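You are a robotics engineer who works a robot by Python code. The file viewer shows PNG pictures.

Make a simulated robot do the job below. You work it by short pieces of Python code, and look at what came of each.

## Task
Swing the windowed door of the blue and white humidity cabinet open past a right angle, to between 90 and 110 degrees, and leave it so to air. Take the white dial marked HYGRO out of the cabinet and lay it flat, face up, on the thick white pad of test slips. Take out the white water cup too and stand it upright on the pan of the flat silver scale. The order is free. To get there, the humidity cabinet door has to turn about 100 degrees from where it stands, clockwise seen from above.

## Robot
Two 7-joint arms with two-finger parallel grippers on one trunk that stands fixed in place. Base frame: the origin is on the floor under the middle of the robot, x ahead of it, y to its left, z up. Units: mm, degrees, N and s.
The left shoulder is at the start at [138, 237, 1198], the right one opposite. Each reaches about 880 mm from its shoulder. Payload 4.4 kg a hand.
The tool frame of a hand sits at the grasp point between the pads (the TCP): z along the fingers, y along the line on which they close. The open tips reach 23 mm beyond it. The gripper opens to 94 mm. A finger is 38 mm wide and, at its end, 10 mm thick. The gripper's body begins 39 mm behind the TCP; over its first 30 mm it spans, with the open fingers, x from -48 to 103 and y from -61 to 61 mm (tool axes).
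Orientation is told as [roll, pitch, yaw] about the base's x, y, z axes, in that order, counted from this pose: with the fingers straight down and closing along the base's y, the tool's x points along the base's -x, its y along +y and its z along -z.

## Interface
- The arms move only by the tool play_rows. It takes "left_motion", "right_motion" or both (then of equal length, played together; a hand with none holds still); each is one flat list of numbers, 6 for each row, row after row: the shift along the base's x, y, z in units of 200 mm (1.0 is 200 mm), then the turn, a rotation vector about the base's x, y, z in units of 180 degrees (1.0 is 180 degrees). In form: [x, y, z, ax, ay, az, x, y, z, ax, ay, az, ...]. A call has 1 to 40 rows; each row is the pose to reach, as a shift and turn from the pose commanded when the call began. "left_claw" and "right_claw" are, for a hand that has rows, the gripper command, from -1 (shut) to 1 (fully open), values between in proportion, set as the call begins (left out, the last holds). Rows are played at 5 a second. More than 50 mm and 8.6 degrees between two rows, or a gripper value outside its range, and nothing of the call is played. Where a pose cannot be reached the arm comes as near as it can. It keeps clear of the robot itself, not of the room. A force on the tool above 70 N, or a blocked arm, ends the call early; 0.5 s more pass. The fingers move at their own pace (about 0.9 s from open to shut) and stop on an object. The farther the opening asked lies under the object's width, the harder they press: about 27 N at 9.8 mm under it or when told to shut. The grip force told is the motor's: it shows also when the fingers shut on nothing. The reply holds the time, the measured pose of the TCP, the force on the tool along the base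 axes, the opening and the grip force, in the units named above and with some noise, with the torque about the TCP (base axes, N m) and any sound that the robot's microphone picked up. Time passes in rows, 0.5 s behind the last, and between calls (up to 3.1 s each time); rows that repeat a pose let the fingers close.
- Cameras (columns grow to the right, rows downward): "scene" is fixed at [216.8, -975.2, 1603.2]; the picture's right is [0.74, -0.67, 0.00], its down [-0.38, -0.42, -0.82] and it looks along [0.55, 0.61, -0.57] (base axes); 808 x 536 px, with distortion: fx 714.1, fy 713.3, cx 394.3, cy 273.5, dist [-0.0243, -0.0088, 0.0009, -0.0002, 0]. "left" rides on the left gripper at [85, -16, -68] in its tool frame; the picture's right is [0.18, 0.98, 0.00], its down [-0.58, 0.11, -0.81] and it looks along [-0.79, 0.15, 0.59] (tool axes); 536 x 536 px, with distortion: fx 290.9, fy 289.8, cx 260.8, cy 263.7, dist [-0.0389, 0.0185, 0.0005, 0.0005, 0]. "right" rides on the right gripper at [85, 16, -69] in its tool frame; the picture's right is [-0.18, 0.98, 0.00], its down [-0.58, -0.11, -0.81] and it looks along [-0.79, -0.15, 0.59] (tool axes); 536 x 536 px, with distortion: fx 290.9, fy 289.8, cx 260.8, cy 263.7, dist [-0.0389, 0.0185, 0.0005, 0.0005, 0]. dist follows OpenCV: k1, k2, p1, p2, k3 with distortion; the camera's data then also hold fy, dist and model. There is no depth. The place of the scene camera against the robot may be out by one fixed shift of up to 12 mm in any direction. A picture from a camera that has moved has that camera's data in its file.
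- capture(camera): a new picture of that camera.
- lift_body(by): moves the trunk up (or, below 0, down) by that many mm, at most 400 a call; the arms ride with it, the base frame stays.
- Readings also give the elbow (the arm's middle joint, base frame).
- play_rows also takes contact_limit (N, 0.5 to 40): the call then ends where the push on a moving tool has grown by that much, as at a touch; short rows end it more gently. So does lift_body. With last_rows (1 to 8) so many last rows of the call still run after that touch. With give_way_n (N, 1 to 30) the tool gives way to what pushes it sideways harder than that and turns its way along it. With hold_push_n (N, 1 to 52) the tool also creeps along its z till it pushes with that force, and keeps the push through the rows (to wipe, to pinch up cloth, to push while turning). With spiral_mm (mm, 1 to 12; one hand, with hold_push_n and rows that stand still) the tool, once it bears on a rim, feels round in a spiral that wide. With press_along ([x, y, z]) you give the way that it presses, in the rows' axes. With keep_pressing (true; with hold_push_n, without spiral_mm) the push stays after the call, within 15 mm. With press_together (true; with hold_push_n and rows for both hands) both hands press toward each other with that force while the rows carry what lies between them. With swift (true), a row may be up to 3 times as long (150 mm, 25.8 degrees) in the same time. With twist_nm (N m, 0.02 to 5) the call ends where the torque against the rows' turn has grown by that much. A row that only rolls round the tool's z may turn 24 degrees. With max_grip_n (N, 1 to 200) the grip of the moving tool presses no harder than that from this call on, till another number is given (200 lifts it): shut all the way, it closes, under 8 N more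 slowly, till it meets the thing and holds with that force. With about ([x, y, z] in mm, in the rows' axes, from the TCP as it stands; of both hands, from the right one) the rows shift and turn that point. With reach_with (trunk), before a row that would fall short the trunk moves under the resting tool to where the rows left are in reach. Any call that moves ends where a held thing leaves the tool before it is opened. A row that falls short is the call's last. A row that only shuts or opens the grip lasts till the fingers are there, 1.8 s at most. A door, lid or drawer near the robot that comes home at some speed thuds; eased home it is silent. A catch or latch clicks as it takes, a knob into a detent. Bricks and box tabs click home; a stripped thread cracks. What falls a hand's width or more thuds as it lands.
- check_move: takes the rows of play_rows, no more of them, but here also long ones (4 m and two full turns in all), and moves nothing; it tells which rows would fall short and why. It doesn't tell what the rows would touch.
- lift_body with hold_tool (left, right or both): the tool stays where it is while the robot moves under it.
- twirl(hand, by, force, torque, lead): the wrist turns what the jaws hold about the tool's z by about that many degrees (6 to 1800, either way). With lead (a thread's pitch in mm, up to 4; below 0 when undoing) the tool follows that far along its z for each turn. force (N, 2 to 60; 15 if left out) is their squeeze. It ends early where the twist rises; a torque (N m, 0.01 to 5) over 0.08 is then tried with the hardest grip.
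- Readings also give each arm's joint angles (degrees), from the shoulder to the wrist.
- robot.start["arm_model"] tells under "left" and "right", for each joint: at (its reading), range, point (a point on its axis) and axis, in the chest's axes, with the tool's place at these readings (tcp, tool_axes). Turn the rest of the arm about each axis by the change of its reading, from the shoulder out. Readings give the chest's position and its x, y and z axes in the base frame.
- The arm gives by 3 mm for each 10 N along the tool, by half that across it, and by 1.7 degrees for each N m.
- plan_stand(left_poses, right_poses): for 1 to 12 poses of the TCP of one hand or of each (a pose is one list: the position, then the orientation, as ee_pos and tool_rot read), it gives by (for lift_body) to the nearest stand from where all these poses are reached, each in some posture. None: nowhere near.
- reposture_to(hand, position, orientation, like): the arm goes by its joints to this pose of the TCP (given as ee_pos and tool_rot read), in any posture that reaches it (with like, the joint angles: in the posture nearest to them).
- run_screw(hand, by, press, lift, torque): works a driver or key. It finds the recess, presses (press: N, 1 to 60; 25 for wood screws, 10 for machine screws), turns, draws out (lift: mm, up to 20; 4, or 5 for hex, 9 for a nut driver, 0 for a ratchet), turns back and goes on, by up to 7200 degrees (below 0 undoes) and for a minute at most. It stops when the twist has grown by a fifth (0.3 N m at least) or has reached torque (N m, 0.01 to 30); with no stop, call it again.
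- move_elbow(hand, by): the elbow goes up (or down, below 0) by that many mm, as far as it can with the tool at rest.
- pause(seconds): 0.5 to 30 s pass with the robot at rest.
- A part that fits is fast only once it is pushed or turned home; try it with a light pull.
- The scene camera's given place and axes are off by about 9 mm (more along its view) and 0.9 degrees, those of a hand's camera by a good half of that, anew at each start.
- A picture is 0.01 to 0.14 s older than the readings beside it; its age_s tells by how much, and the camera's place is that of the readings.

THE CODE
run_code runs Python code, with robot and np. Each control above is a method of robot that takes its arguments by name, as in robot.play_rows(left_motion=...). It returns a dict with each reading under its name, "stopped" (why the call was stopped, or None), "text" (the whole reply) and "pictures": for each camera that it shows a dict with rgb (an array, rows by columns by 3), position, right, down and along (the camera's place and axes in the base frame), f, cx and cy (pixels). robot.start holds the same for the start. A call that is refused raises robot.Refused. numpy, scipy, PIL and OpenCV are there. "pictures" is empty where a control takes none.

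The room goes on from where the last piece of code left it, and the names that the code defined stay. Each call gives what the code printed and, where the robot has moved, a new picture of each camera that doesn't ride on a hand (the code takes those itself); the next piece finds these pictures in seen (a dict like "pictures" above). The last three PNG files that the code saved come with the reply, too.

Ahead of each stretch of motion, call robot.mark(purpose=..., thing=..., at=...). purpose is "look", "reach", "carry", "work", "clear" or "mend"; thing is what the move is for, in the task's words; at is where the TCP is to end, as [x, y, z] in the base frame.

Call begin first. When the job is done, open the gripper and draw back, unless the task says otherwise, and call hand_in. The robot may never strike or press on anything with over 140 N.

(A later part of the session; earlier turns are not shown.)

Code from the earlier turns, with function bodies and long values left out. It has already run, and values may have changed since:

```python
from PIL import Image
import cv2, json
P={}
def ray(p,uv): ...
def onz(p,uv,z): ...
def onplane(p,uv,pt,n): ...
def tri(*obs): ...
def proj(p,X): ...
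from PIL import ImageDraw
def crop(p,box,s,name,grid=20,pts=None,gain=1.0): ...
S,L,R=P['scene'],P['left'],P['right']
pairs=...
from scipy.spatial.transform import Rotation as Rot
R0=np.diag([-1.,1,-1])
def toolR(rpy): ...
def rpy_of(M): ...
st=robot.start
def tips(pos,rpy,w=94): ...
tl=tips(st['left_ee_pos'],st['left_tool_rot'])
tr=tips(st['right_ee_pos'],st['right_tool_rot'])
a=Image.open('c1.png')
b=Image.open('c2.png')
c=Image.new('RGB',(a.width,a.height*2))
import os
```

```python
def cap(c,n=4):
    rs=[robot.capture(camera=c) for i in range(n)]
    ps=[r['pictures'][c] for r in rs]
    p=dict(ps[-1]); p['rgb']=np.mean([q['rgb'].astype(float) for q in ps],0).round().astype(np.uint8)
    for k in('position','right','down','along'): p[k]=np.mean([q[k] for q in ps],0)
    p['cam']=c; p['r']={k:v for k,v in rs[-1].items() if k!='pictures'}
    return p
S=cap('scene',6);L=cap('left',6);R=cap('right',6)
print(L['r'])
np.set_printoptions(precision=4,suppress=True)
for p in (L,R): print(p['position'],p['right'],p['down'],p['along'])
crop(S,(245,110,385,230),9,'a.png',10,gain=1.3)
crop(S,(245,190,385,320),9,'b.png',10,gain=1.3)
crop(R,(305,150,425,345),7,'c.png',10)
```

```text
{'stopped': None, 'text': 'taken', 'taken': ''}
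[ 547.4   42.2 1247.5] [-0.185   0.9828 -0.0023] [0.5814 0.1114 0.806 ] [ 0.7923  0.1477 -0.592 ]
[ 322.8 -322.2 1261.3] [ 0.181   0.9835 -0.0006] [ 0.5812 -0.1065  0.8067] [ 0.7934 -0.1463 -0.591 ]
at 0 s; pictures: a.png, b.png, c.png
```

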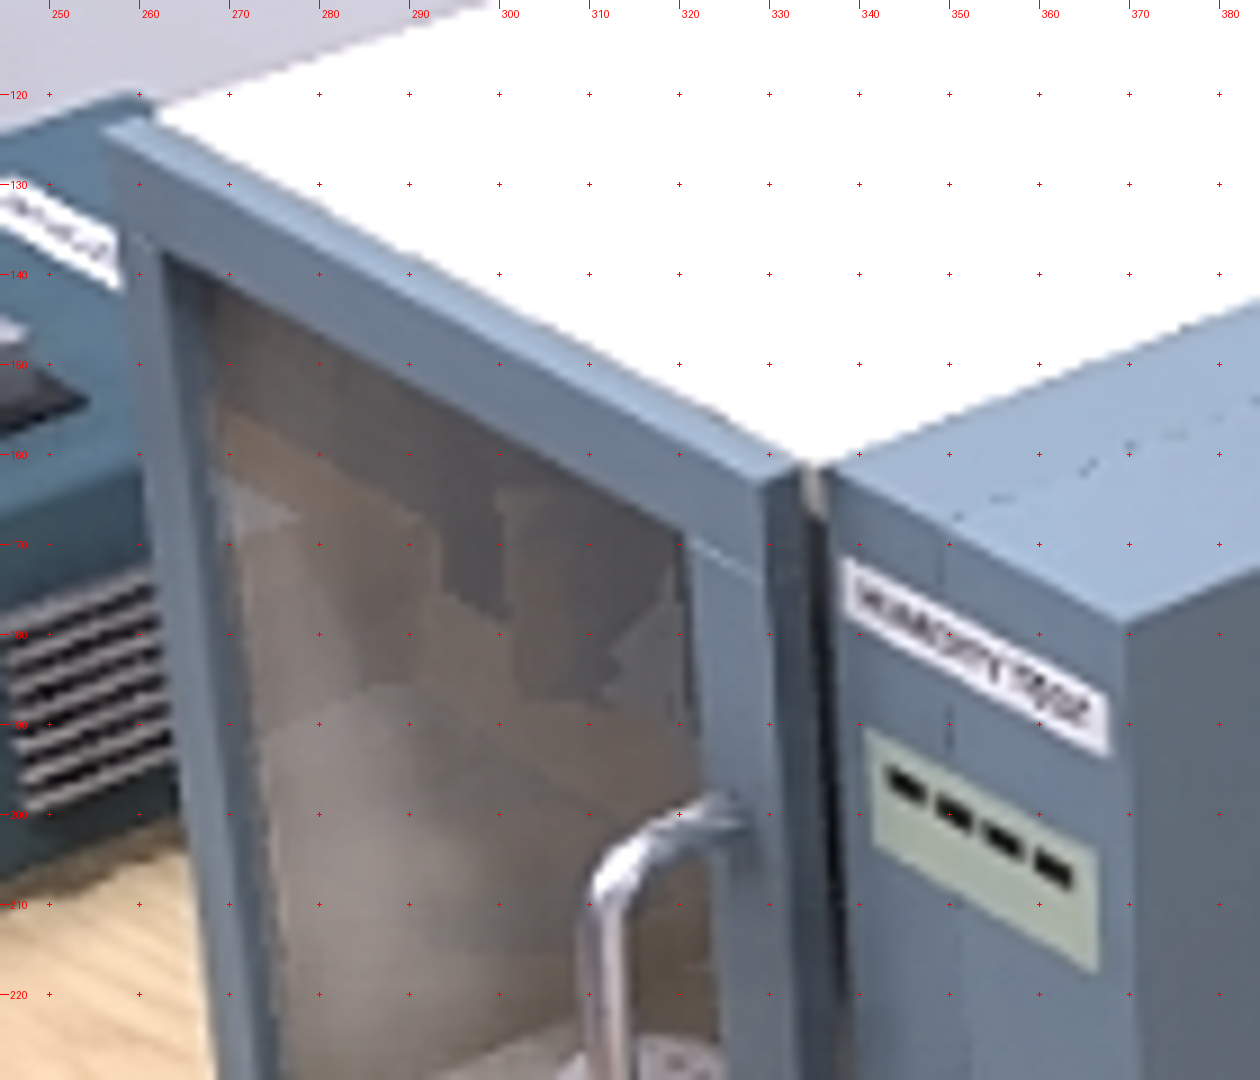

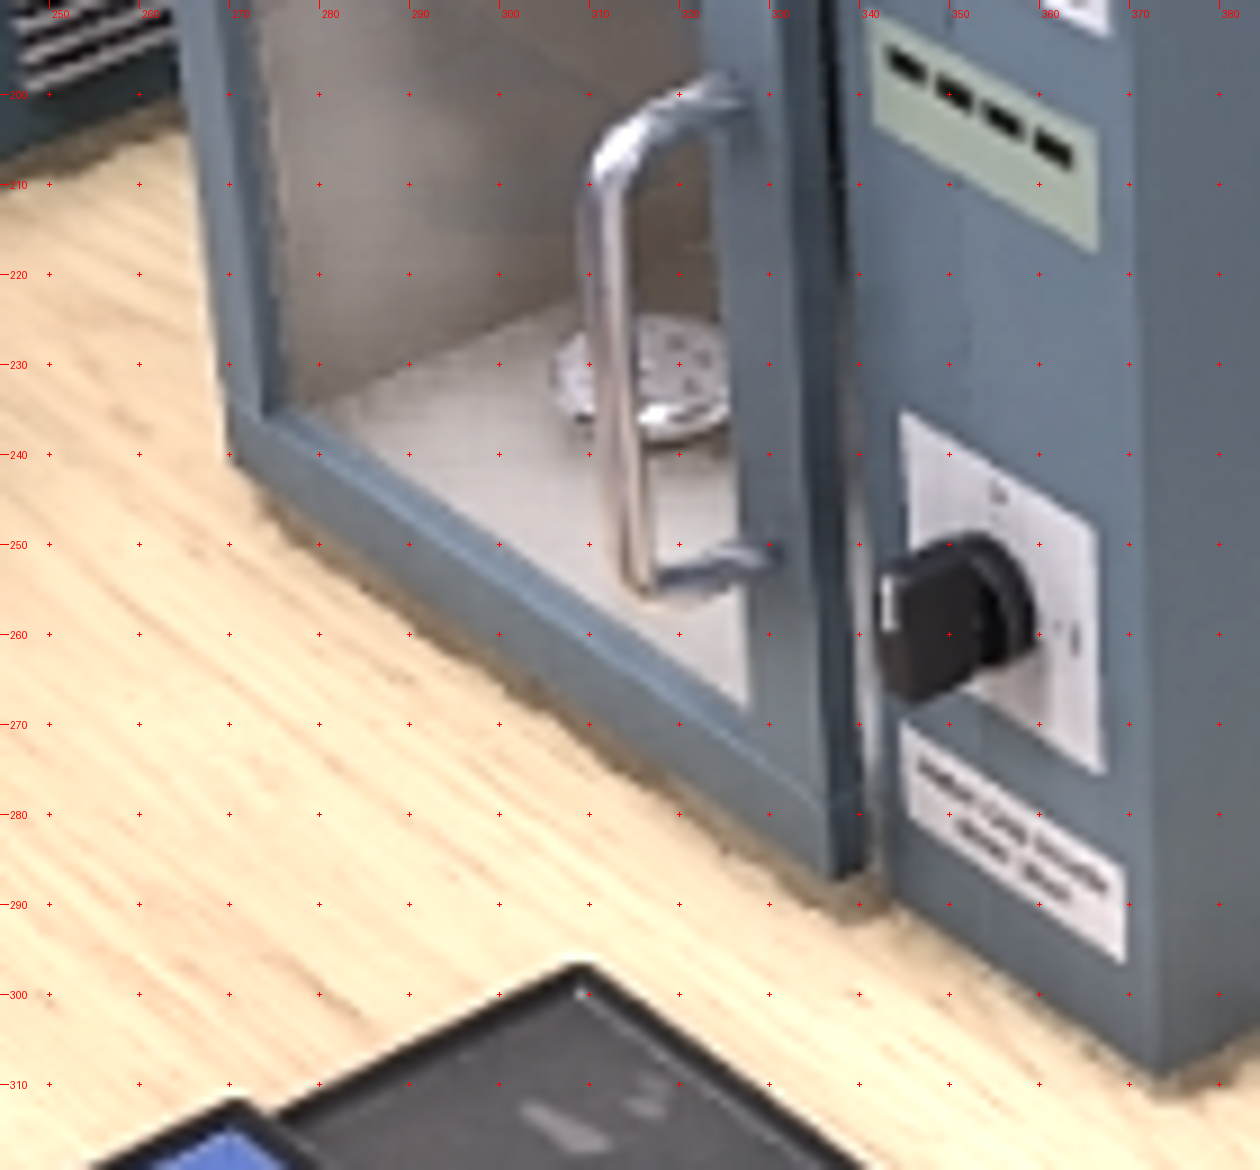

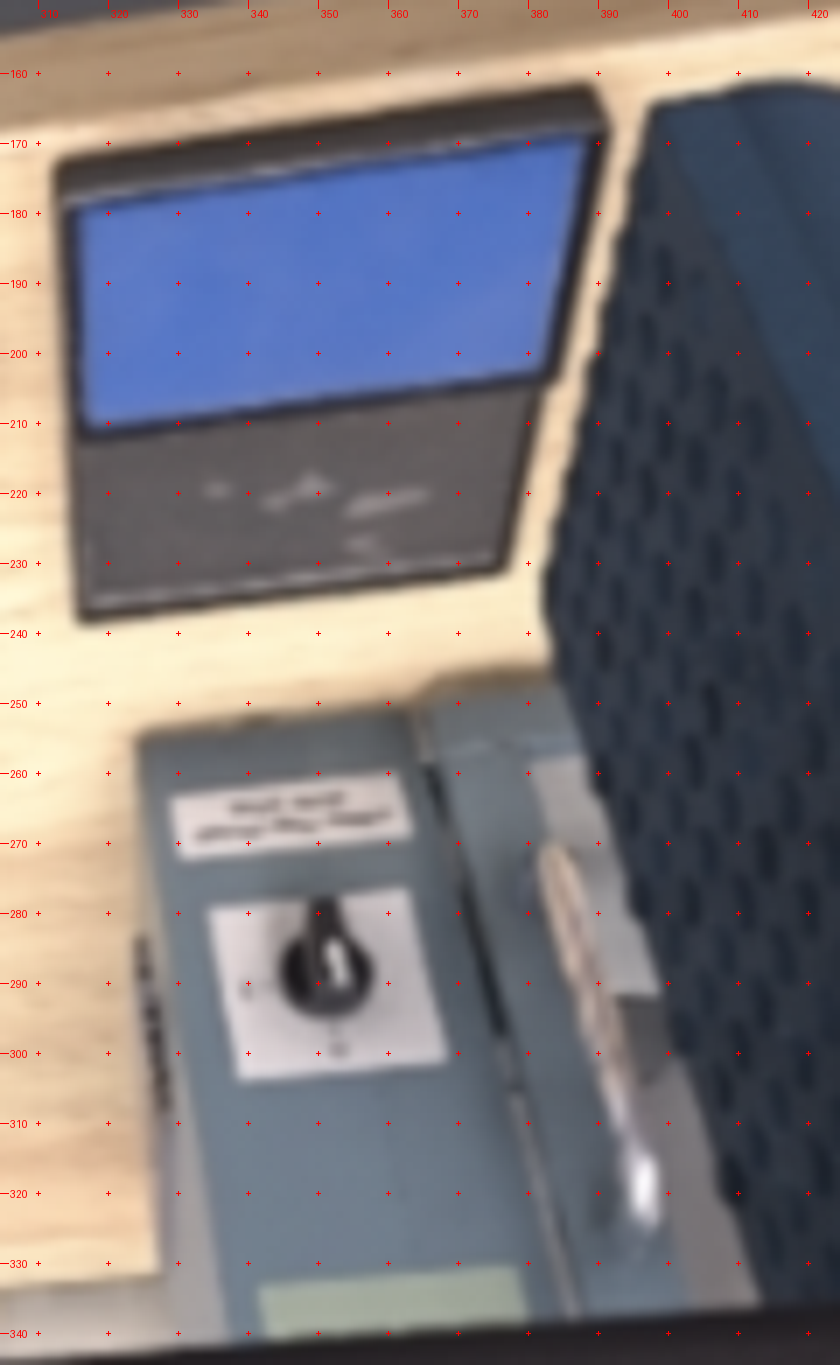

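```python
def multi(items,name,s=8,h=22,cols=4,gain=1.0,grid=10):
    ims=[]
    for p,(u,v) in items:
        H,W=p['rgb'].shape[:2]
        x0=int(np.clip(u-h,0,W-2*h));y0=int(np.clip(v-h,0,H-2*h))
        crop(p,(x0,y0,x0+2*h,y0+2*h),s,'/tmp/t.bmp',grid,gain=gain); ims.append(Image.open('/tmp/t.bmp').copy())
    w=2*h*s+4; rows=(len(ims)+cols-1)//cols
    c=Image.new('RGB',(w*cols,w*rows))
    for i,im in enumerate(ims): c.paste(im,((i%cols)*w,(i//cols)*w))
    c.save(name)
multi([(L,(57,337)),(L,(159,345)),(L,(375,360)),(L,(450,364)),(L,(127,143)),(L,(142,218)),(L,(347,246)),(L,(385,187)),(L,(66,265)),(L,(35,293)),(L,(466,330)),(L,(500,418))],'a.png',gain=1.8)
multi([(R,(68,398)),(R,(144,396)),(R,(363,387)),(R,(468,381)),(R,(134,204)),(R,(174,260)),(R,(382,237)),(R,(397,164)),(R,(460,298)),(R,(55,360)),(R,(493,334)),(R,(19,456))],'b.png',gain=1.8)
multi([(L,(292,161)),(L,(297,202)),(L,(327,252)),(L,(302,262)),(S,(222,212)),(S,(218,177)),(S,(228,146)),(S,(247,146)),(L,(21,86)),(L,(25,130)),(L,(175,152)),(L,(130,283))],'c.png',gain=1.2)
```

```text
at 0 s; pictures: a.png, b.png, c.png
```

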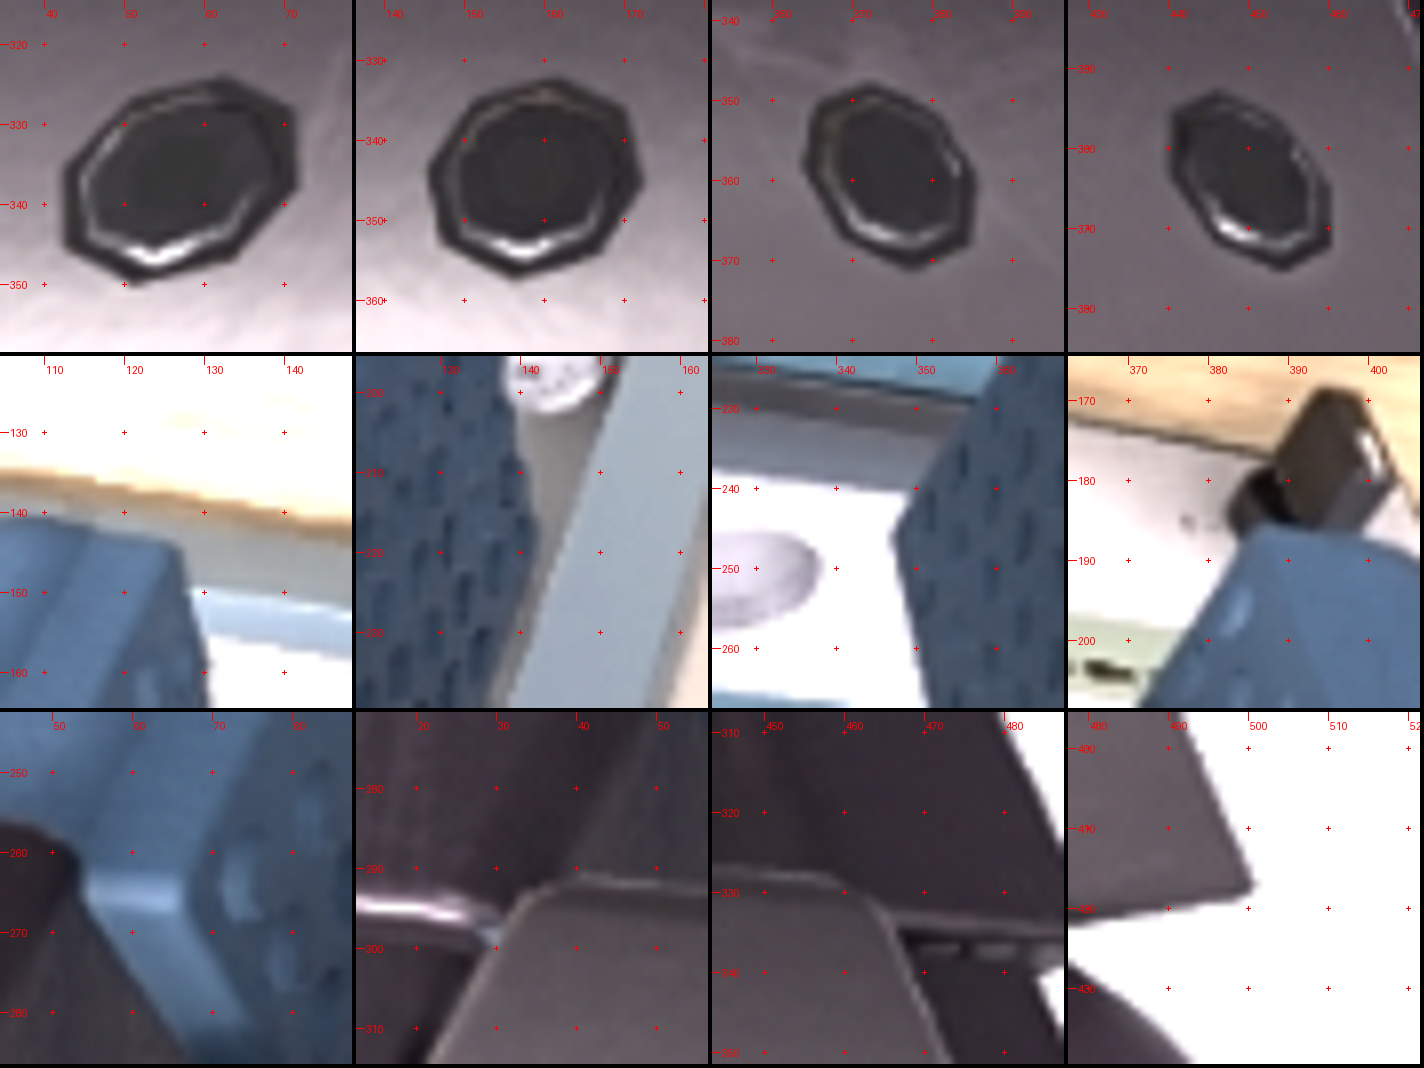

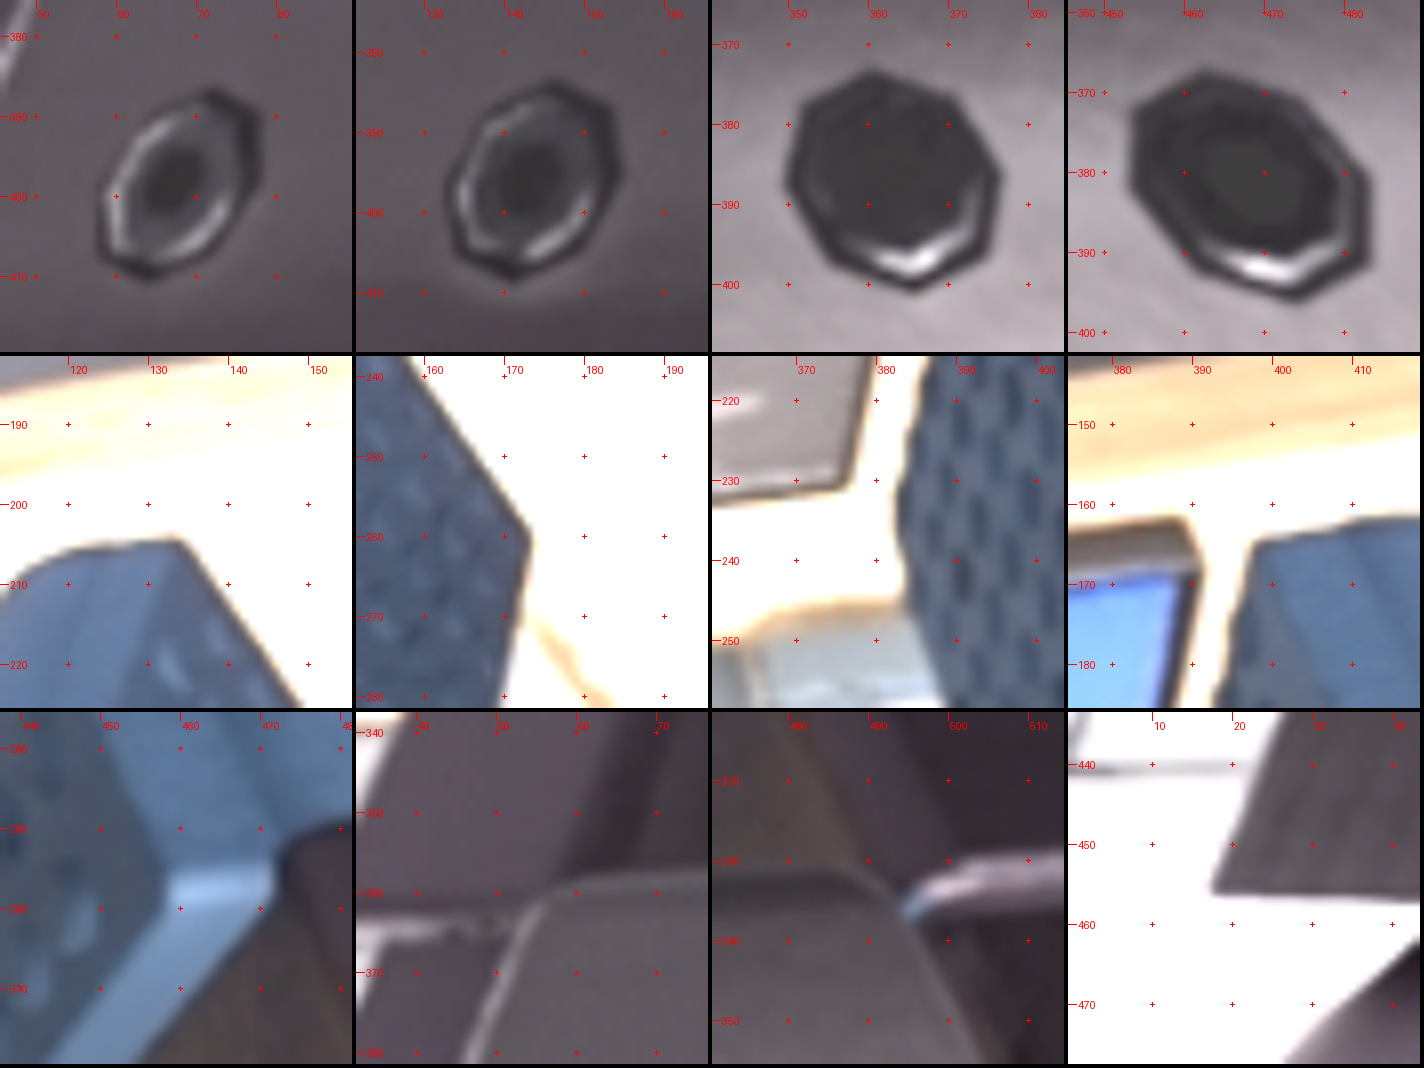

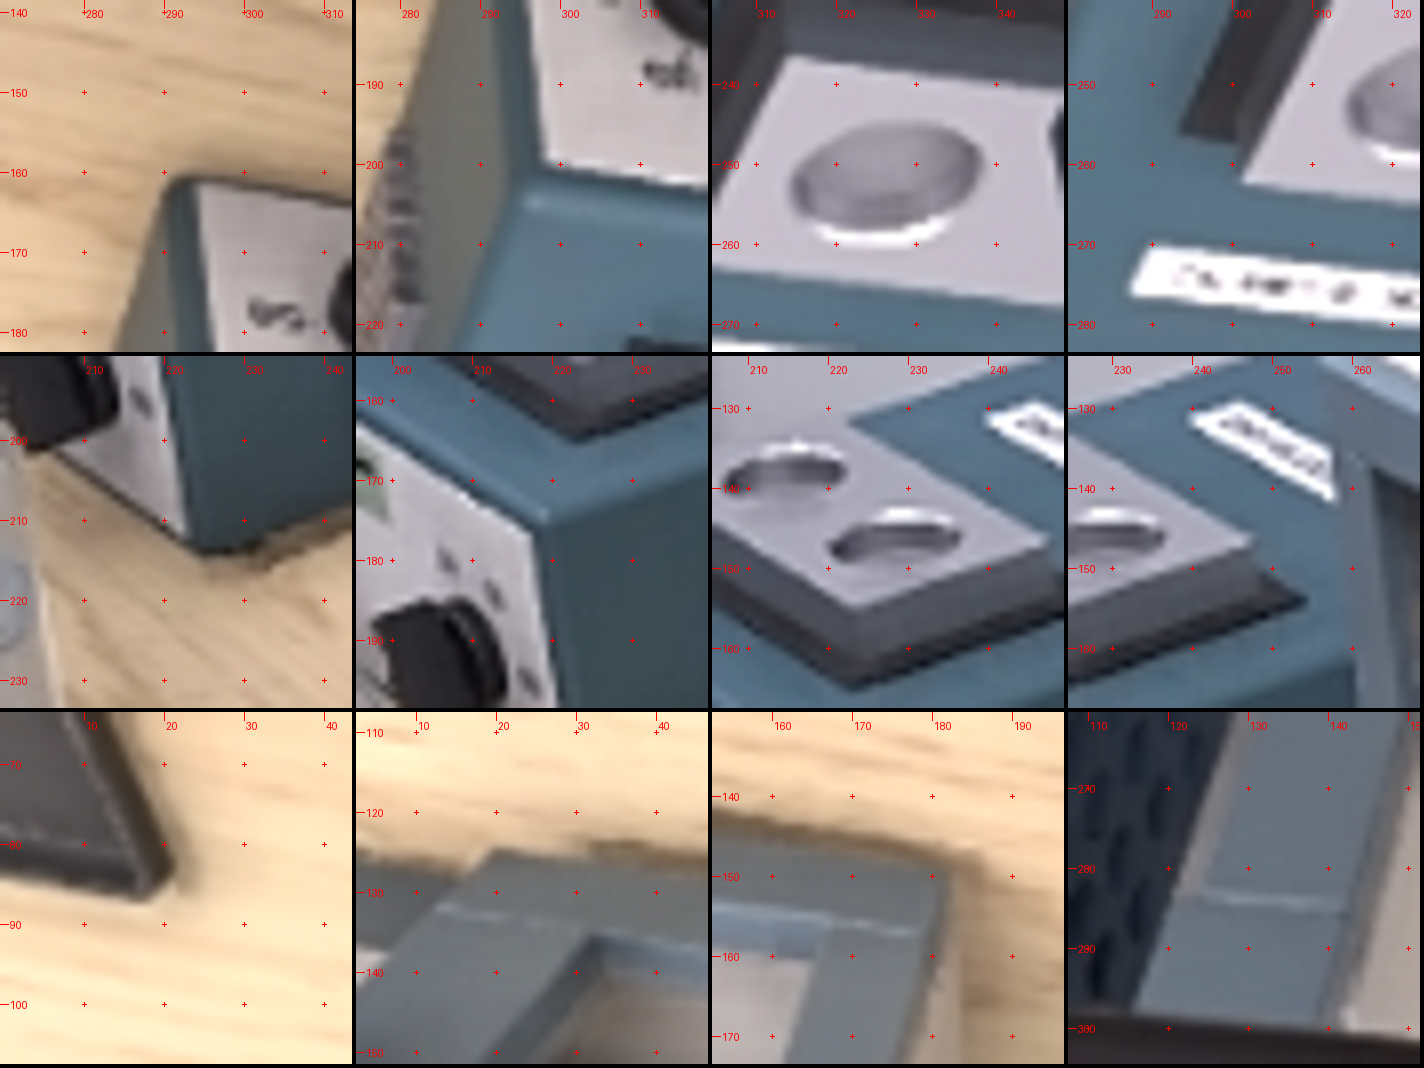

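```python
from scipy.optimize import least_squares
V={};PR={}
def var(n,v,s=None):
    if n not in V:
        V[n]=np.atleast_1d(np.array(v,float))
        if s is not None: PR[n]=(V[n].copy(),np.array(s,float))
for c,(a,b) in {'scene':(8,.55),'left':(3,.35),'right':(3,.35)}.items():
    var('t'+c,[0,0,0],a);var('r'+c,[0,0,0],b)
def fix(p,v=None):
    v=V if v is None else v
    c=p['cam'];A=np.stack([p['right'],p['down'],p['along']],1)
    q=dict(p);q['position']=p['position']+A@v['t'+c]
    B=A@cv2.Rodrigues(np.radians(v['r'+c]))[0]
    q['right'],q['down'],q['along']=B.T
    return q
def fproj(p,X):
    X=X-p['position'];z=X@p['along'];x=X@p['right']/z;y=X@p['down']/z
    k1,k2,p1,p2,k3=p['dist'];r=x*x+y*y;g=1+k1*r+k2*r*r
    return np.array([p['f']*(x*g+2*p1*x*y+p2*(r+2*x*x))+p['cx'],p['fy']*(y*g+p1*(r+2*y*y)+2*p2*x*y)+p['cy']])
IM={'S':S,'L':L,'R':R}
OBS=[];CON=[]
def ob(f,s=0.6,**kw):
    for k,uv in kw.items(): OBS.append((f,k,np.array(uv,float),s))
def free(n,s=0.6,**kw):
    if n not in V: var(n,tri(*[(fix(IM[k]),uv) for k,uv in kw.items()])[0],200)
    ob(lambda v:v[n],s,**kw)
POSE={'L':(np.array(st['left_ee_pos']),toolR(st['left_tool_rot'])),'R':(np.array(st['right_ee_pos']),toolR(st['right_tool_rot']))}
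def tp(h,n,sy,sx=1): return lambda v:POSE[h][0]+POSE[h][1]@(v[n]*[sx,sy,1])
var('sc1',[30,35,-55],20);var('sc2',[30,20,-55],20);var('tip',[19,48.5,23],[.7,1.5,.7]);var('plate',[35,50,-65],20);var('heel',[19,49,-25],[1,2,20]);var('tipo',[19,56,23],[.7,2,1])
ob(tp('L','sc1',-1),L=(57,336.8));ob(tp('L','sc2',-1),L=(159,344.7));ob(tp('L','sc2',1),L=(374.8,359.5));ob(tp('L','sc1',1),L=(450.2,364))
ob(tp('R','sc1',-1),R=(68,398.5));ob(tp('R','sc2',-1),R=(143.7,396));ob(tp('R','sc2',1),R=(363,387));ob(tp('R','sc1',1),R=(468.2,381.7))
ob(tp('L','tip',-1),1,L=(126.7,143.7));ob(tp('L','tip',-1,-1),1.2,L=(142.5,217.5));ob(tp('L','tip',1,-1),1,L=(346.7,246));ob(tp('L','tip',1),1,L=(385.6,185.7))
ob(tp('R','tip',-1),1,R=(134.5,203.8));ob(tp('R','tip',-1,-1),1,R=(174,260));ob(tp('R','tip',1,-1),1.2,R=(381.7,235.5));ob(tp('R','tip',1),1,R=(397,164.2))
ob(tp('L','plate',1),L=(501,418));ob(tp('R','plate',-1),R=(17,456.3))
ob(tp('L','heel',-1),1,L=(66.5,265));ob(tp('R','heel',1),1,R=(458.5,297.5))
CON.append(lambda v:(v['sc1']-v['sc2'])[[0,2]]/.1)
ob(tp('L','tipo',-1),1,S=(151.5,137));ob(tp('L','tipo',-1,-1),1,S=(175.3,129.8));ob(tp('L','tip',1),1,S=(121.5,116.9))
ob(tp('R','tipo',-1),1,S=(122,317.3));ob(tp('R','tipo',-1,-1),1,S=(158,301.3))
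# cabinet: origin at door front, left edge; a = depth, b = left
var('co',[785,-20],100);var('cyaw',0,10)
for n,x in dict(dw=187,fw=17,dz0=905,dz1=1140,fx=14,cr=260,cz0=902,cz1=1140,cd=230,wz0=922,wz1=1122,k0=197,k1=248,kz0=962,kz1=1013,cm=190,hb=178,hs=32,hz0=975,hz1=1075).items(): var(n,x,100)
def cab(a,b,z,v=None):
    v=V if v is None else v
    t=np.radians(v['cyaw'][0]);return np.array([v['co'][0]+a*np.cos(t)-b*np.sin(t),v['co'][1]+a*np.sin(t)+b*np.cos(t),z])
def cp(expr):
    code=compile(expr,'','eval')
    return lambda v:cab(*eval(code,{}, {n:v[n][0] for n in code.co_names}),v)
ob(cp('0,0,dz0'),S=(270,241),L=(182.3,149.3));ob(cp('0,-dw,dz0'),S=(336.9,287.5),L=(19,125),R=(366,248.5))
ob(cp('0,0,dz1'),S=(255.7,124));ob(cp('0,-dw,dz1'),S=(329,163.2))
ob(cp('0,-fw,wz0'),S=(273.7,235.7),L=(167,155.5));ob(cp('0,-fw,wz1'),S=(262.3,137.3),L=(124.5,283))
ob(cp('0,fw-dw,wz0'),L=(32,135));ob(cp('0,fw-dw,wz1'),S=(321,169.2));ob(cp('0,-dw,wz0'),L=(12,131.7),S=(336.4,279.3),R=(367.7,256.9));ob(cp('0,0,wz1'),L=(142.3,285))
ob(cp('fx,-cr,cz0'),S=(373,308.8),R=(324,254.8));ob(cp('fx,-cr,cz1'),S=(369.6,178.8));ob(cp('cd,-cr,cz1'),S=(468.8,138.3));ob(cp('cd,0,cz1'),1,S=(357.5,92));ob(cp('fx,0,cz1'),S=(261.8,122.3))
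ob(cp('fx,-cm,cz1'),S=(336,161.2));ob(cp('cd,-cm,cz1'),S=(434.5,123.6))
ob(cp('fx-.5,-k0,kz1'),S=(344.6,235),R=(368.5,301.2));ob(cp('fx-.5,-k1,kz1'),S=(366.3,248.5),R=(338.5,304));ob(cp('fx-.5,-k1,kz0'),S=(367.3,275.8),R=(334.2,279.2));ob(cp('fx-.5,-k0,kz0'),R=(362.8,276.4))
ob(cp('0,-hb,hz1'),1,S=(326,200));ob(cp('0,-hb,hz0'),1,S=(330,251.3))
for i,(k,uv) in enumerate([('S',(311.3,215)),('S',(314.3,247)),('R',(386,280)),('R',(394.7,314))]):
    var('hq%d'%i,1020,100);ob(cp('-hs,-hb,hq%d'%i),**{k:uv})
free('p1',S=(345.3,416.8),R=(225,199.5));free('p2',S=(392.5,468),R=(159.3,203.3));free('p3',S=(391.7,392.3),R=(231.6,232));free('p4',S=(440.5,441.3),R=(172.8,235.3))
CON.append(lambda v:np.array([v['p%d'%i][2]-v['p1'][2] for i in(2,3,4)])/.3)
free('lab1',S=(369.6,296.7),R=(328.8,263.3));free('lab2',S=(344.4,269.3),R=(363.5,269))
free('lcd1',S=(366.6,217.8),R=(341.3,333.3));free('lcd2',S=(341.6,203.3),R=(378.3,330.4))
free('ink',.9,S=(309,296),R=(377.3,231.7),L=(18,87.5))
free('h1',S=(222.7,212.2),L=(294,161.3));free('h2',S=(217.3,176.8),L=(298,199.7));free('h3',S=(223,154.7),L=(313.8,236.4));free('h4',S=(247.8,146.6),L=(301,262.2));free('h5',S=(254.5,154.2),L=(293.3,256))
CON.append(lambda v:np.r_[(v['h1']-v['h2'])[:2],(v['h3']-v['h4'])[2]]/.3)
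free('cap',S=(177.2,175.2),L=(238.2,132))
free('dial',1.2,S=(316.8,230.6),L=(140,190))
def solve(show=()):
    global COV,IDX
    names=list(V);sz=np.cumsum([0]+[len(V[n]) for n in names]);IDX={n:slice(sz[i],sz[i+1]) for i,n in enumerate(names)}
    def un(x): return {n:x[IDX[n]] for n in names}
    def res(x):
        v=un(x);F={k:fix(p,v) for k,p in IM.items()}
        return np.concatenate([(fproj(F[k],f(v))-uv)/s for f,k,uv,s in OBS]+[np.atleast_1d(c(v)) for c in CON]+[(v[n]-m)/s for n,(m,s) in PR.items()])
    o=least_squares(res,np.concatenate([V[n] for n in names]),loss='soft_l1',f_scale=2,x_scale='jac',max_nfev=40)
    V.update(un(o.x));COV=np.linalg.inv(o.jac.T@o.jac);sd=np.sqrt(np.diag(COV))
    e=o.fun[:2*len(OBS)].reshape(-1,2);print('rms',np.sqrt((e**2).mean()),[(OBS[i][1],tuple(OBS[i][2]),e[i].round(1)) for i in range(len(e)) if np.abs(e[i]).max()>2.3])
    for n in (show or names): print(n,V[n].round(2),'+-',sd[IDX[n]].round(2))
np.set_printoptions(precision=2,suppress=True)
solve()
```

```text
rms 0.6737373441906288 [('L', (np.float64(32.0), np.float64(135.0)), array([-5.8, -0.8]))]
tscene [ 5.47  0.2  14.52] +- [2.68 2.3  4.25]
rscene [-0.31 -0.52  0.08] +- [0.13 0.12 0.11]
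tleft [2.93 3.75 2.01] +- [0.34 0.7  1.25]
rleft [-0.23 -0.14 -0.05] +- [0.17 0.16 0.08]
tright [-1.34 -4.76  4.57] +- [0.32 0.66 1.23]
rright [-0.28 -0.22  0.19] +- [0.13 0.14 0.09]
sc1 [ 25.9   40.66 -49.94] +- [0.85 0.71 0.95]
sc2 [ 25.88  22.32 -49.94] +- [0.86 0.4  0.95]
tip [18.74 48.85 22.58] +- [0.27 0.52 0.68]
plate [ 25.58  48.28 -60.62] +- [1.77 1.81 1.04]
heel [ 18.91  48.82 -29.69] +- [0.93 0.79 0.97]
tipo [19.02 55.37 23.3 ] +- [0.46 1.71 0.88]
co [779.33 -15.65] +- [1.36 0.72]
cyaw [0.06] +- [0.19]
dw [193.03] +- [0.89]
fw [16.87] +- [0.67]
dz0 [911.86] +- [1.89]
dz1 [1134.5] +- [1.35]
fx [12.22] +- [0.83]
cr [269.89] +- [1.22]
cz0 [905.44] +- [2.25]
cz1 [1134.08] +- [1.36]
cd [212.98] +- [1.7]
wz0 [929.06] +- [1.79]
wz1 [1117.32] +- [1.22]
k0 [207.67] +- [1.12]
k1 [258.79] +- [1.12]
kz0 [963.76] +- [1.91]
kz1 [1014.48] +- [1.68]
cm [194.74] +- [1.4]
hb [182.72] +- [1.23]
hs [29.77] +- [1.21]
hz0 [977.38] +- [2.5]
hz1 [1069.79] +- [2.17]
hq0 [1055.43] +- [1.82]
hq1 [998.45] +- [2.02]
hq2 [1000.92] +- [2.02]
hq3 [1061.23] +- [1.79]
p1 [ 614.85 -436.53  907.96] +- [1.59 1.36 2.19]
p2 [ 603.84 -541.2   907.92] +- [1.59 1.74 2.2 ]
p3 [ 689.19 -444.9   908.02] +- [1.92 1.46 2.2 ]
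p4 [ 677.02 -550.66  908.03] +- [1.93 1.85 2.2 ]
lab1 [ 790.42 -279.35  927.11] +- [2.44 1.57 2.46]
lab2 [ 789.68 -219.08  948.68] +- [2.43 1.67 2.36]
lcd1 [ 790.59 -278.2  1069.09] +- [2.27 1.36 1.78]
lcd2 [ 790.94 -219.66 1068.7 ] +- [2.27 1.47 1.79]
ink [ 735.72 -192.77  908.77] +- [1.6  1.12 2.  ]
h1 [769.78 130.03 911.86] +- [1.7  1.24 2.49]
h2 [769.82 130.01 987.55] +- [1.7  1.23 2.09]
h3 [ 803.17  158.23 1011.45] +- [2.04 1.57 2.04]
h4 [ 857.58  158.31 1011.44] +- [2.35 1.69 2.04]
h5 [865.83 150.75 995.36] +- [2.52 1.77 2.34]
cap [ 659.03   49.25 1058.9 ] +- [1.18 0.52 1.74]
dial [841.88 -72.65 931.08] +- [2.67 1.6  2.91]
at 0 s; pictures: none, as the robot has not moved
```

```python
Sf,Lf,Rf=fix(S),fix(L),fix(R)
bc=V['cap'].copy()
def circ(c,r,z,n=24): return np.array([[c[0]+r*np.cos(t),c[1]+r*np.sin(t),z] for t in np.linspace(0,2*np.pi,n,endpoint=False)])
nrm=np.r_[(bc-Sf['position'])[:2],0];nrm/=np.linalg.norm(nrm)
for uv in [(188.5,176),(189.5,185),(191,190),(197,196),(201.5,202),(203.5,208),(206,224),(211,253),(165.5,178),(168,194),(164.5,202),(163.5,208),(166,223),(174.5,257)]:
    X=onplane(Sf,uv,bc,nrm);print(uv,round(np.linalg.norm((X-bc)[:2]),1),round(X[2]))
AM=st['arm_model']
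CH=[np.array(st['chest position']),np.array(st['chest axes']).T]
def fk(h,q,ch=None):
    ch=ch or CH
    m=AM[h];Rm=np.eye(3);t=np.zeros(3);pts=[]
    for i in range(7):
        p=np.array(m['point'][i]);a=np.array(m['axis'][i]);a=a/np.linalg.norm(a)
        pts.append(Rm@p+t)
        Q=cv2.Rodrigues(a*np.radians(q[i]-m['at'][i]))[0]
        t=t+Rm@(p-Q@p);Rm=Rm@Q
    pts.append(Rm@np.array(m['tcp'])+t)
    return np.array(pts)@ch[1].T+ch[0], ch[1]@Rm@np.array(m['tool_axes']).T
for h in('left','right'): print(fk(h,st[h+'_joint angles']))
def ori(head,down,top,roll=0):
    h,a=np.radians([head,down]);z=np.array([np.cos(h)*np.cos(a),np.sin(h)*np.cos(a),-np.sin(a)])
    y=np.array([-np.sin(h),np.cos(h),0])*(-1 if top else 1)
    return np.stack([np.cross(y,z),y,z],1)@Rot.from_euler('z',roll,degrees=True).as_matrix()
CMD={h:(np.array(st[h+'_ee_pos']),toolR(st[h+'_tool_rot'])) for h in('left','right')}
def rows(h,poses):
    p0,M0=CMD[h];o=[]
    for p,M in poses: o+=list((np.array(p)-p0)/200)+list(Rot.from_matrix(M@M0.T).as_rotvec()/np.pi)
    return [float(x) for x in o]
for a in (15,30):
  print(a,robot.check_move(left_motion=rows('left',[([640,-130,1130],ori(-5,55,0)),([680,-198,1050],ori(-5,a,0)),([742,-198,1030],ori(-5,a,0)),([625,-125,1030],ori(-10,a,0)),([592,40,1030],ori(-15,a,0))]))['text'])
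```

```text
(188.5, 176) 18.6 1055
(189.5, 185) 17.5 1039
(191, 190) 18.4 1029
(197, 196) 26.2 1016
(201.5, 202) 31.7 1004
(203.5, 208) 33.2 992
(206, 224) 32.5 960
(211, 253) 32.0 900
(165.5, 178) 17.8 1058
(168, 194) 19.1 1029
(164.5, 202) 27.3 1015
(163.5, 208) 30.9 1004
(166, 223) 32.1 975
(174.5, 257) 30.4 906
(array([[ 111.32,  170.4 , 1178.71],
       [ 138.04,  236.8 , 1197.24],
       [ 241.05,  281.2 , 1204.32],
       [ 492.54,  356.9 , 1230.73],
       [ 557.46,  269.4 , 1267.54],
       [ 632.84,   59.21, 1340.82],
       [ 632.71,   59.14, 1285.84],
       [ 632.66,   59.2 , 1178.81]]), array([[-1., -0., -0.],
       [-0.,  1.,  0.],
       [ 0.,  0., -1.]]))
(array([[ 111.32, -171.2 , 1178.71],
       [ 126.05, -243.7 , 1180.01],
       [ 135.17, -351.6 , 1209.9 ],
       [ 184.45, -597.2 , 1293.21],
       [ 270.11, -526.44, 1323.23],
       [ 407.45, -338.25, 1353.83],
       [ 407.34, -338.3 , 1298.84],
       [ 407.24, -338.48, 1191.84]]), array([[-1., -0., -0.],
       [-0.,  1., -0.],
       [ 0., -0., -1.]]))
15 every row is in reach
30 every row is in reach
at 0 s; pictures: scene
```

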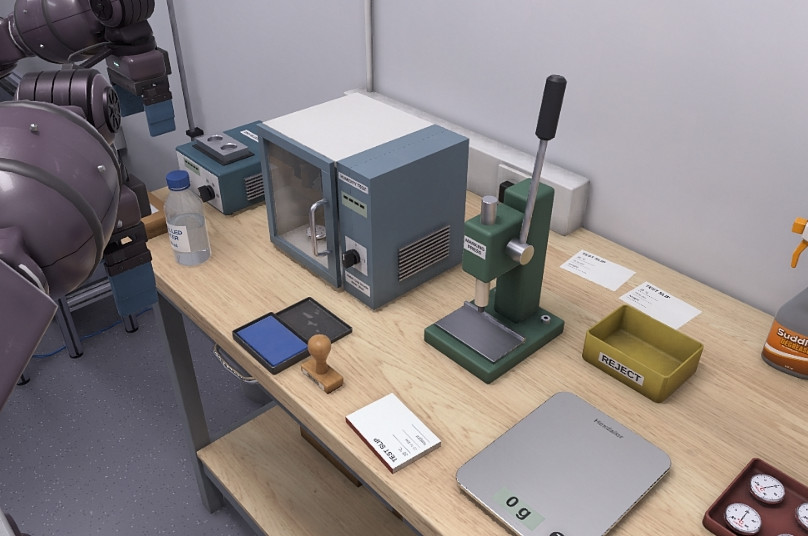

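```python
from scipy.interpolate import PchipInterpolator
from scipy.spatial.transform import Slerp
PAR={'left':np.r_[st['left_ee_pos'],0,90,0],'right':np.r_[st['right_ee_pos'],0,90,0]}  # x,y,z,heading,down,roll
def pose(w): return (np.array(w[:3],float),ori(w[3],w[4],0,w[5]))
def timed(D,mm,deg,ramp=3):
    Ps=[pose(w) for w in D]
    ds=np.array([max(np.linalg.norm(b[0]-a[0])/mm,np.degrees(Rot.from_matrix(b[1]@a[1].T).magnitude())/deg) for a,b in zip(Ps,Ps[1:])])
    s=np.r_[0,np.cumsum(ds+1e-9)];n=1
    while True:
        v=np.array([min(1,(i+.6)/ramp,(n-i-.4)/ramp) for i in range(n)])
        if v.sum()>=s[-1]: break
        n+=1
    t=np.cumsum(v)/v.sum()*s[-1]
    return np.stack([np.interp(t,s,D[:,j]) for j in range(6)],1)
def path(h,wps,mm=32,deg=6.5,ramp=3,start=None):
    W=np.array([PAR[h] if start is None else start]+[list(w) for w in wps],float)
    d=np.maximum(np.linalg.norm(np.diff(W[:,:3],axis=0),axis=1)/mm,np.linalg.norm(np.diff(W[:,3:],axis=0),axis=1)/deg)
    s=np.r_[0,np.cumsum(d)]
    return timed(PchipInterpolator(s,W)(np.linspace(0,s[-1],200)),mm,deg,ramp)
def show(r,h):
    print('stopped',r['stopped'],{k:r[k] for k in r if k.startswith(h) or k in('t','chest position') or 'sound' in k})
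LAST=st
def go(h,W,width=None,**kw):
    global LAST
    a={h+'_motion':rows(h,[pose(w) for w in W])}
    if width is not None: a[h+'_claw']=float(width/47-1)
    r=robot.play_rows(**a,**kw);LAST=r
    if r['stopped']:
        PAR[h]=np.array(min(W,key=lambda w:np.linalg.norm(np.array(w[:3])-r[h+'_ee_pos'])),float);PAR[h][:3]=r[h+'_ee_pos']
    else: PAR[h]=np.array(W[-1],float)
    CMD[h]=pose(PAR[h]);print(r['text']);print('aim',PAR[h],rpy_of(CMD[h][1]));return r
def chk(h,W): return robot.check_move(**{h+'_motion':rows(h,[pose(w) for w in W])})['text']
def ik(h,W,q0,ch=None):
    q=np.array(q0,float);rg=np.array(AM[h]['range']);out=[]
    for w in W:
        p,M=pose(w)
        def e(q):
            P_,M_=fk(h,q,ch);return np.r_[P_[-1]-p,np.degrees(Rot.from_matrix(M_@M.T).as_rotvec())*4]
        qq=q.copy()
        q=least_squares(lambda x:np.r_[e(x),(x-qq)*.1],np.clip(q,rg[:,0]+.1,rg[:,1]-.1),bounds=(rg[:,0],rg[:,1])).x
        out.append((q,np.abs(e(q)).max(),fk(h,q,ch)[0]))
    return out
HB=cab(-V['hs'][0],-V['hb'][0],1030);print(HB)
zd=ori(-5,20,0)[:,2]
pre=np.r_[HB-zd*65,-5,20,0]
W=path('left',[[650,-110,1145,-3,55,0],pre])
o=ik('left',W,st['left_joint angles'])
for w,(q,e,Pn) in list(zip(W,o))[::2]: print(w.round(),q.round(),round(e,1),Pn[3].round(),Pn[5].round())
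c=chk('left',W);print(c)
if c.startswith('every'):
    robot.mark(purpose='reach',thing='handle of the humidity cabinet door',at=[float(x) for x in HB-zd*8])
    r=go('left',W,40)
    L1=cap('left');crop(L1,(0,0,536,536),2,'a.png',40)
```

```text
[ 749.75 -198.4  1030.  ]
[ 633.   52. 1179.   -0.   89.    0.] [ 100.   44.  -55.   92.   94. -108.   71.] 0.0 [ 494.  352. 1232.] [ 630.   53. 1341.]
[ 635.    8. 1176.   -1.   81.    0.] [ 102.   40.  -57.   93.   87. -104.   73.] 0.0 [ 502.  322. 1236.] [ 611.    8. 1336.]
[ 641.  -54. 1164.   -2.   69.    0.] [105.  33. -61.  93.  75. -98.  77.] 0.0 [ 510.  278. 1238.] [ 583.  -52. 1315.]
[ 649. -106. 1147.   -3.   56.    0.] [106.  28. -66.  92.  61. -93.  81.] 0.0 [ 512.  239. 1235.] [ 559. -101. 1281.]
[ 660. -145. 1122.   -4.   43.    0.] [107.  23. -72.  91.  47. -88.  87.] 0.0 [ 512.  208. 1225.] [ 542. -137. 1234.]
[ 675. -176. 1087.   -5.   30.    0.] [106.  18. -79.  87.  31. -84.  93.] 0.0 [ 509.  179. 1204.] [ 536. -165. 1168.]
[ 687. -191. 1057.   -5.   21.    0.] [104.  14. -85.  83.  20. -81.  99.] 0.0 [ 506.  160. 1183.] [ 537. -178. 1116.]
every row is in reach
t: 3.3
left_ee_pos: [687.9, -192.8, 1053.0]
left_tool_rot: [0.2, -69.8, -5.1]
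left_force: [-1.0, 0.3, 0.3]
left_ft_torque: [0.0, 0.0, -0.01]
left_grip_width: 40.1
left_finger_force: 0.1
left_joint angles: [106.8, 13.9, -89.1, 82.6, 21.8, -80.2, 103.1]
left_elbow: [503.4, 157.3, 1200.6]
right_ee_pos: [409.4, -337.9, 1191.8]
right_tool_rot: [0.0, 0.0, 0.0]
right_force: [0.3, 0.0, 0.1]
right_ft_torque: [0.02, 0.02, -0.01]
right_grip_width: 94.2
right_finger_force: 0.0
right_joint angles: [39.6, 106.2, 1.4, 133.3, -60.3, 97.2, -126.4]
right_elbow: [186.9, -593.6, 1295.0]
left joints allow a turn about the tool's z of: [60.0, -110.0]
trunk travel left (down, up): [-192.0, 197.0]
chest position: [92.1, -0.4, 1183.4]
chest axes: [[0.9708, 0.0, -0.2397], [0.0, 1.0, 0.0], [0.2397, 0.0, 0.9708]]
aim [ 688.9  -193.07 1052.23   -5.     20.      0.  ] [  0. -70.  -5.]
at 3 s; pictures: scene, a.png
```

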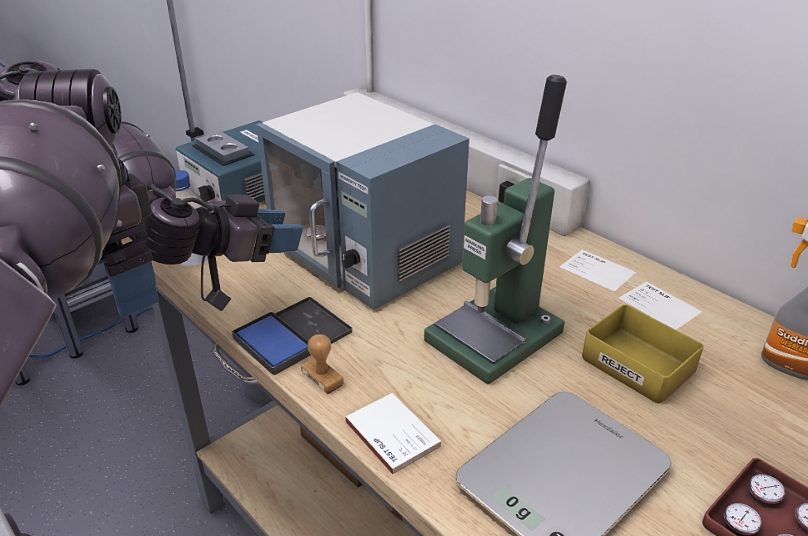

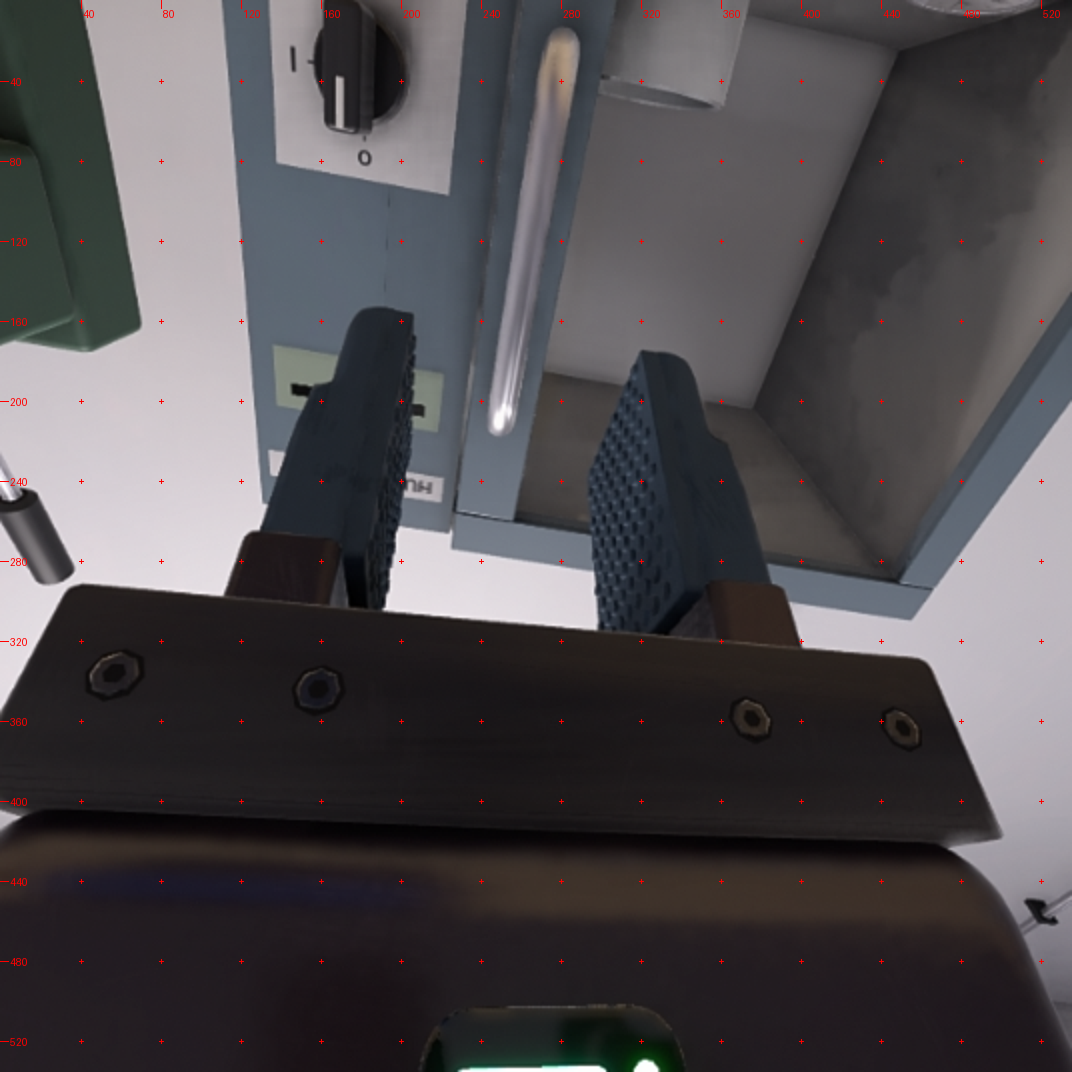

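```python
S1=cap('scene');IM['L1']=L1;IM['S1']=S1
POSE['L1']=(np.array(r['left_ee_pos']),toolR(r['left_tool_rot']))
F=fix(L1)
for e in ['0,0,dz1','0,-dw,dz1','0,-dw,wz1','0,0,wz1','0,-fw,wz1','fx-.5,-k0,kz1','fx-.5,-k1,kz1','fx,-cr,cz1','-hs,-hb,1000','-hs,-hb,1050']: print(e,fproj(F,cp(e)(V)))
print(fproj(F,V['lcd1']),fproj(F,V['lcd2']))
multi([(L1,(458,300)),(L1,(240,265)),(L1,(224,96)),(L1,(138,80)),(L1,(131,248)),(L1,(270,85)),(L1,(255,175)),(L1,(137,173)),(L1,(221,187)),(L1,(448,25)),(L1,(376,203)),(L1,(345,45))],'a.png',gain=1.4)
pp=[POSE['L1'][0]+POSE['L1'][1]@np.array([sx*19,y,23]) for sx in(-1,1) for y in(-28.4,21.9)]
print(proj(fix(S1),pp))
crop(S1,(130,170,340,320),7,'b.png',10,proj(fix(S1),pp),1.6)
```

```text
0,0,dz1 [453.03 307.44]
0,-dw,dz1 [224.47 271.96]
0,-dw,wz1 [226.85 253.58]
0,0,wz1 [464.25 291.81]
0,-fw,wz1 [445.06 288.71]
fx-.5,-k0,kz1 [223.98  94.75]
fx-.5,-k1,kz1 [137.23  78.22]
fx,-cr,cz1 [131.59 247.99]
-hs,-hb,1000 [269.89  74.77]
-hs,-hb,1050 [252.5  181.18]
[135.34 169.73] [220.8  183.66]
[[301.18 225.67]
 [283.73 211.72]
 [295.38 249.46]
 [278.33 234.95]]
at 3 s; pictures: a.png, b.png
```

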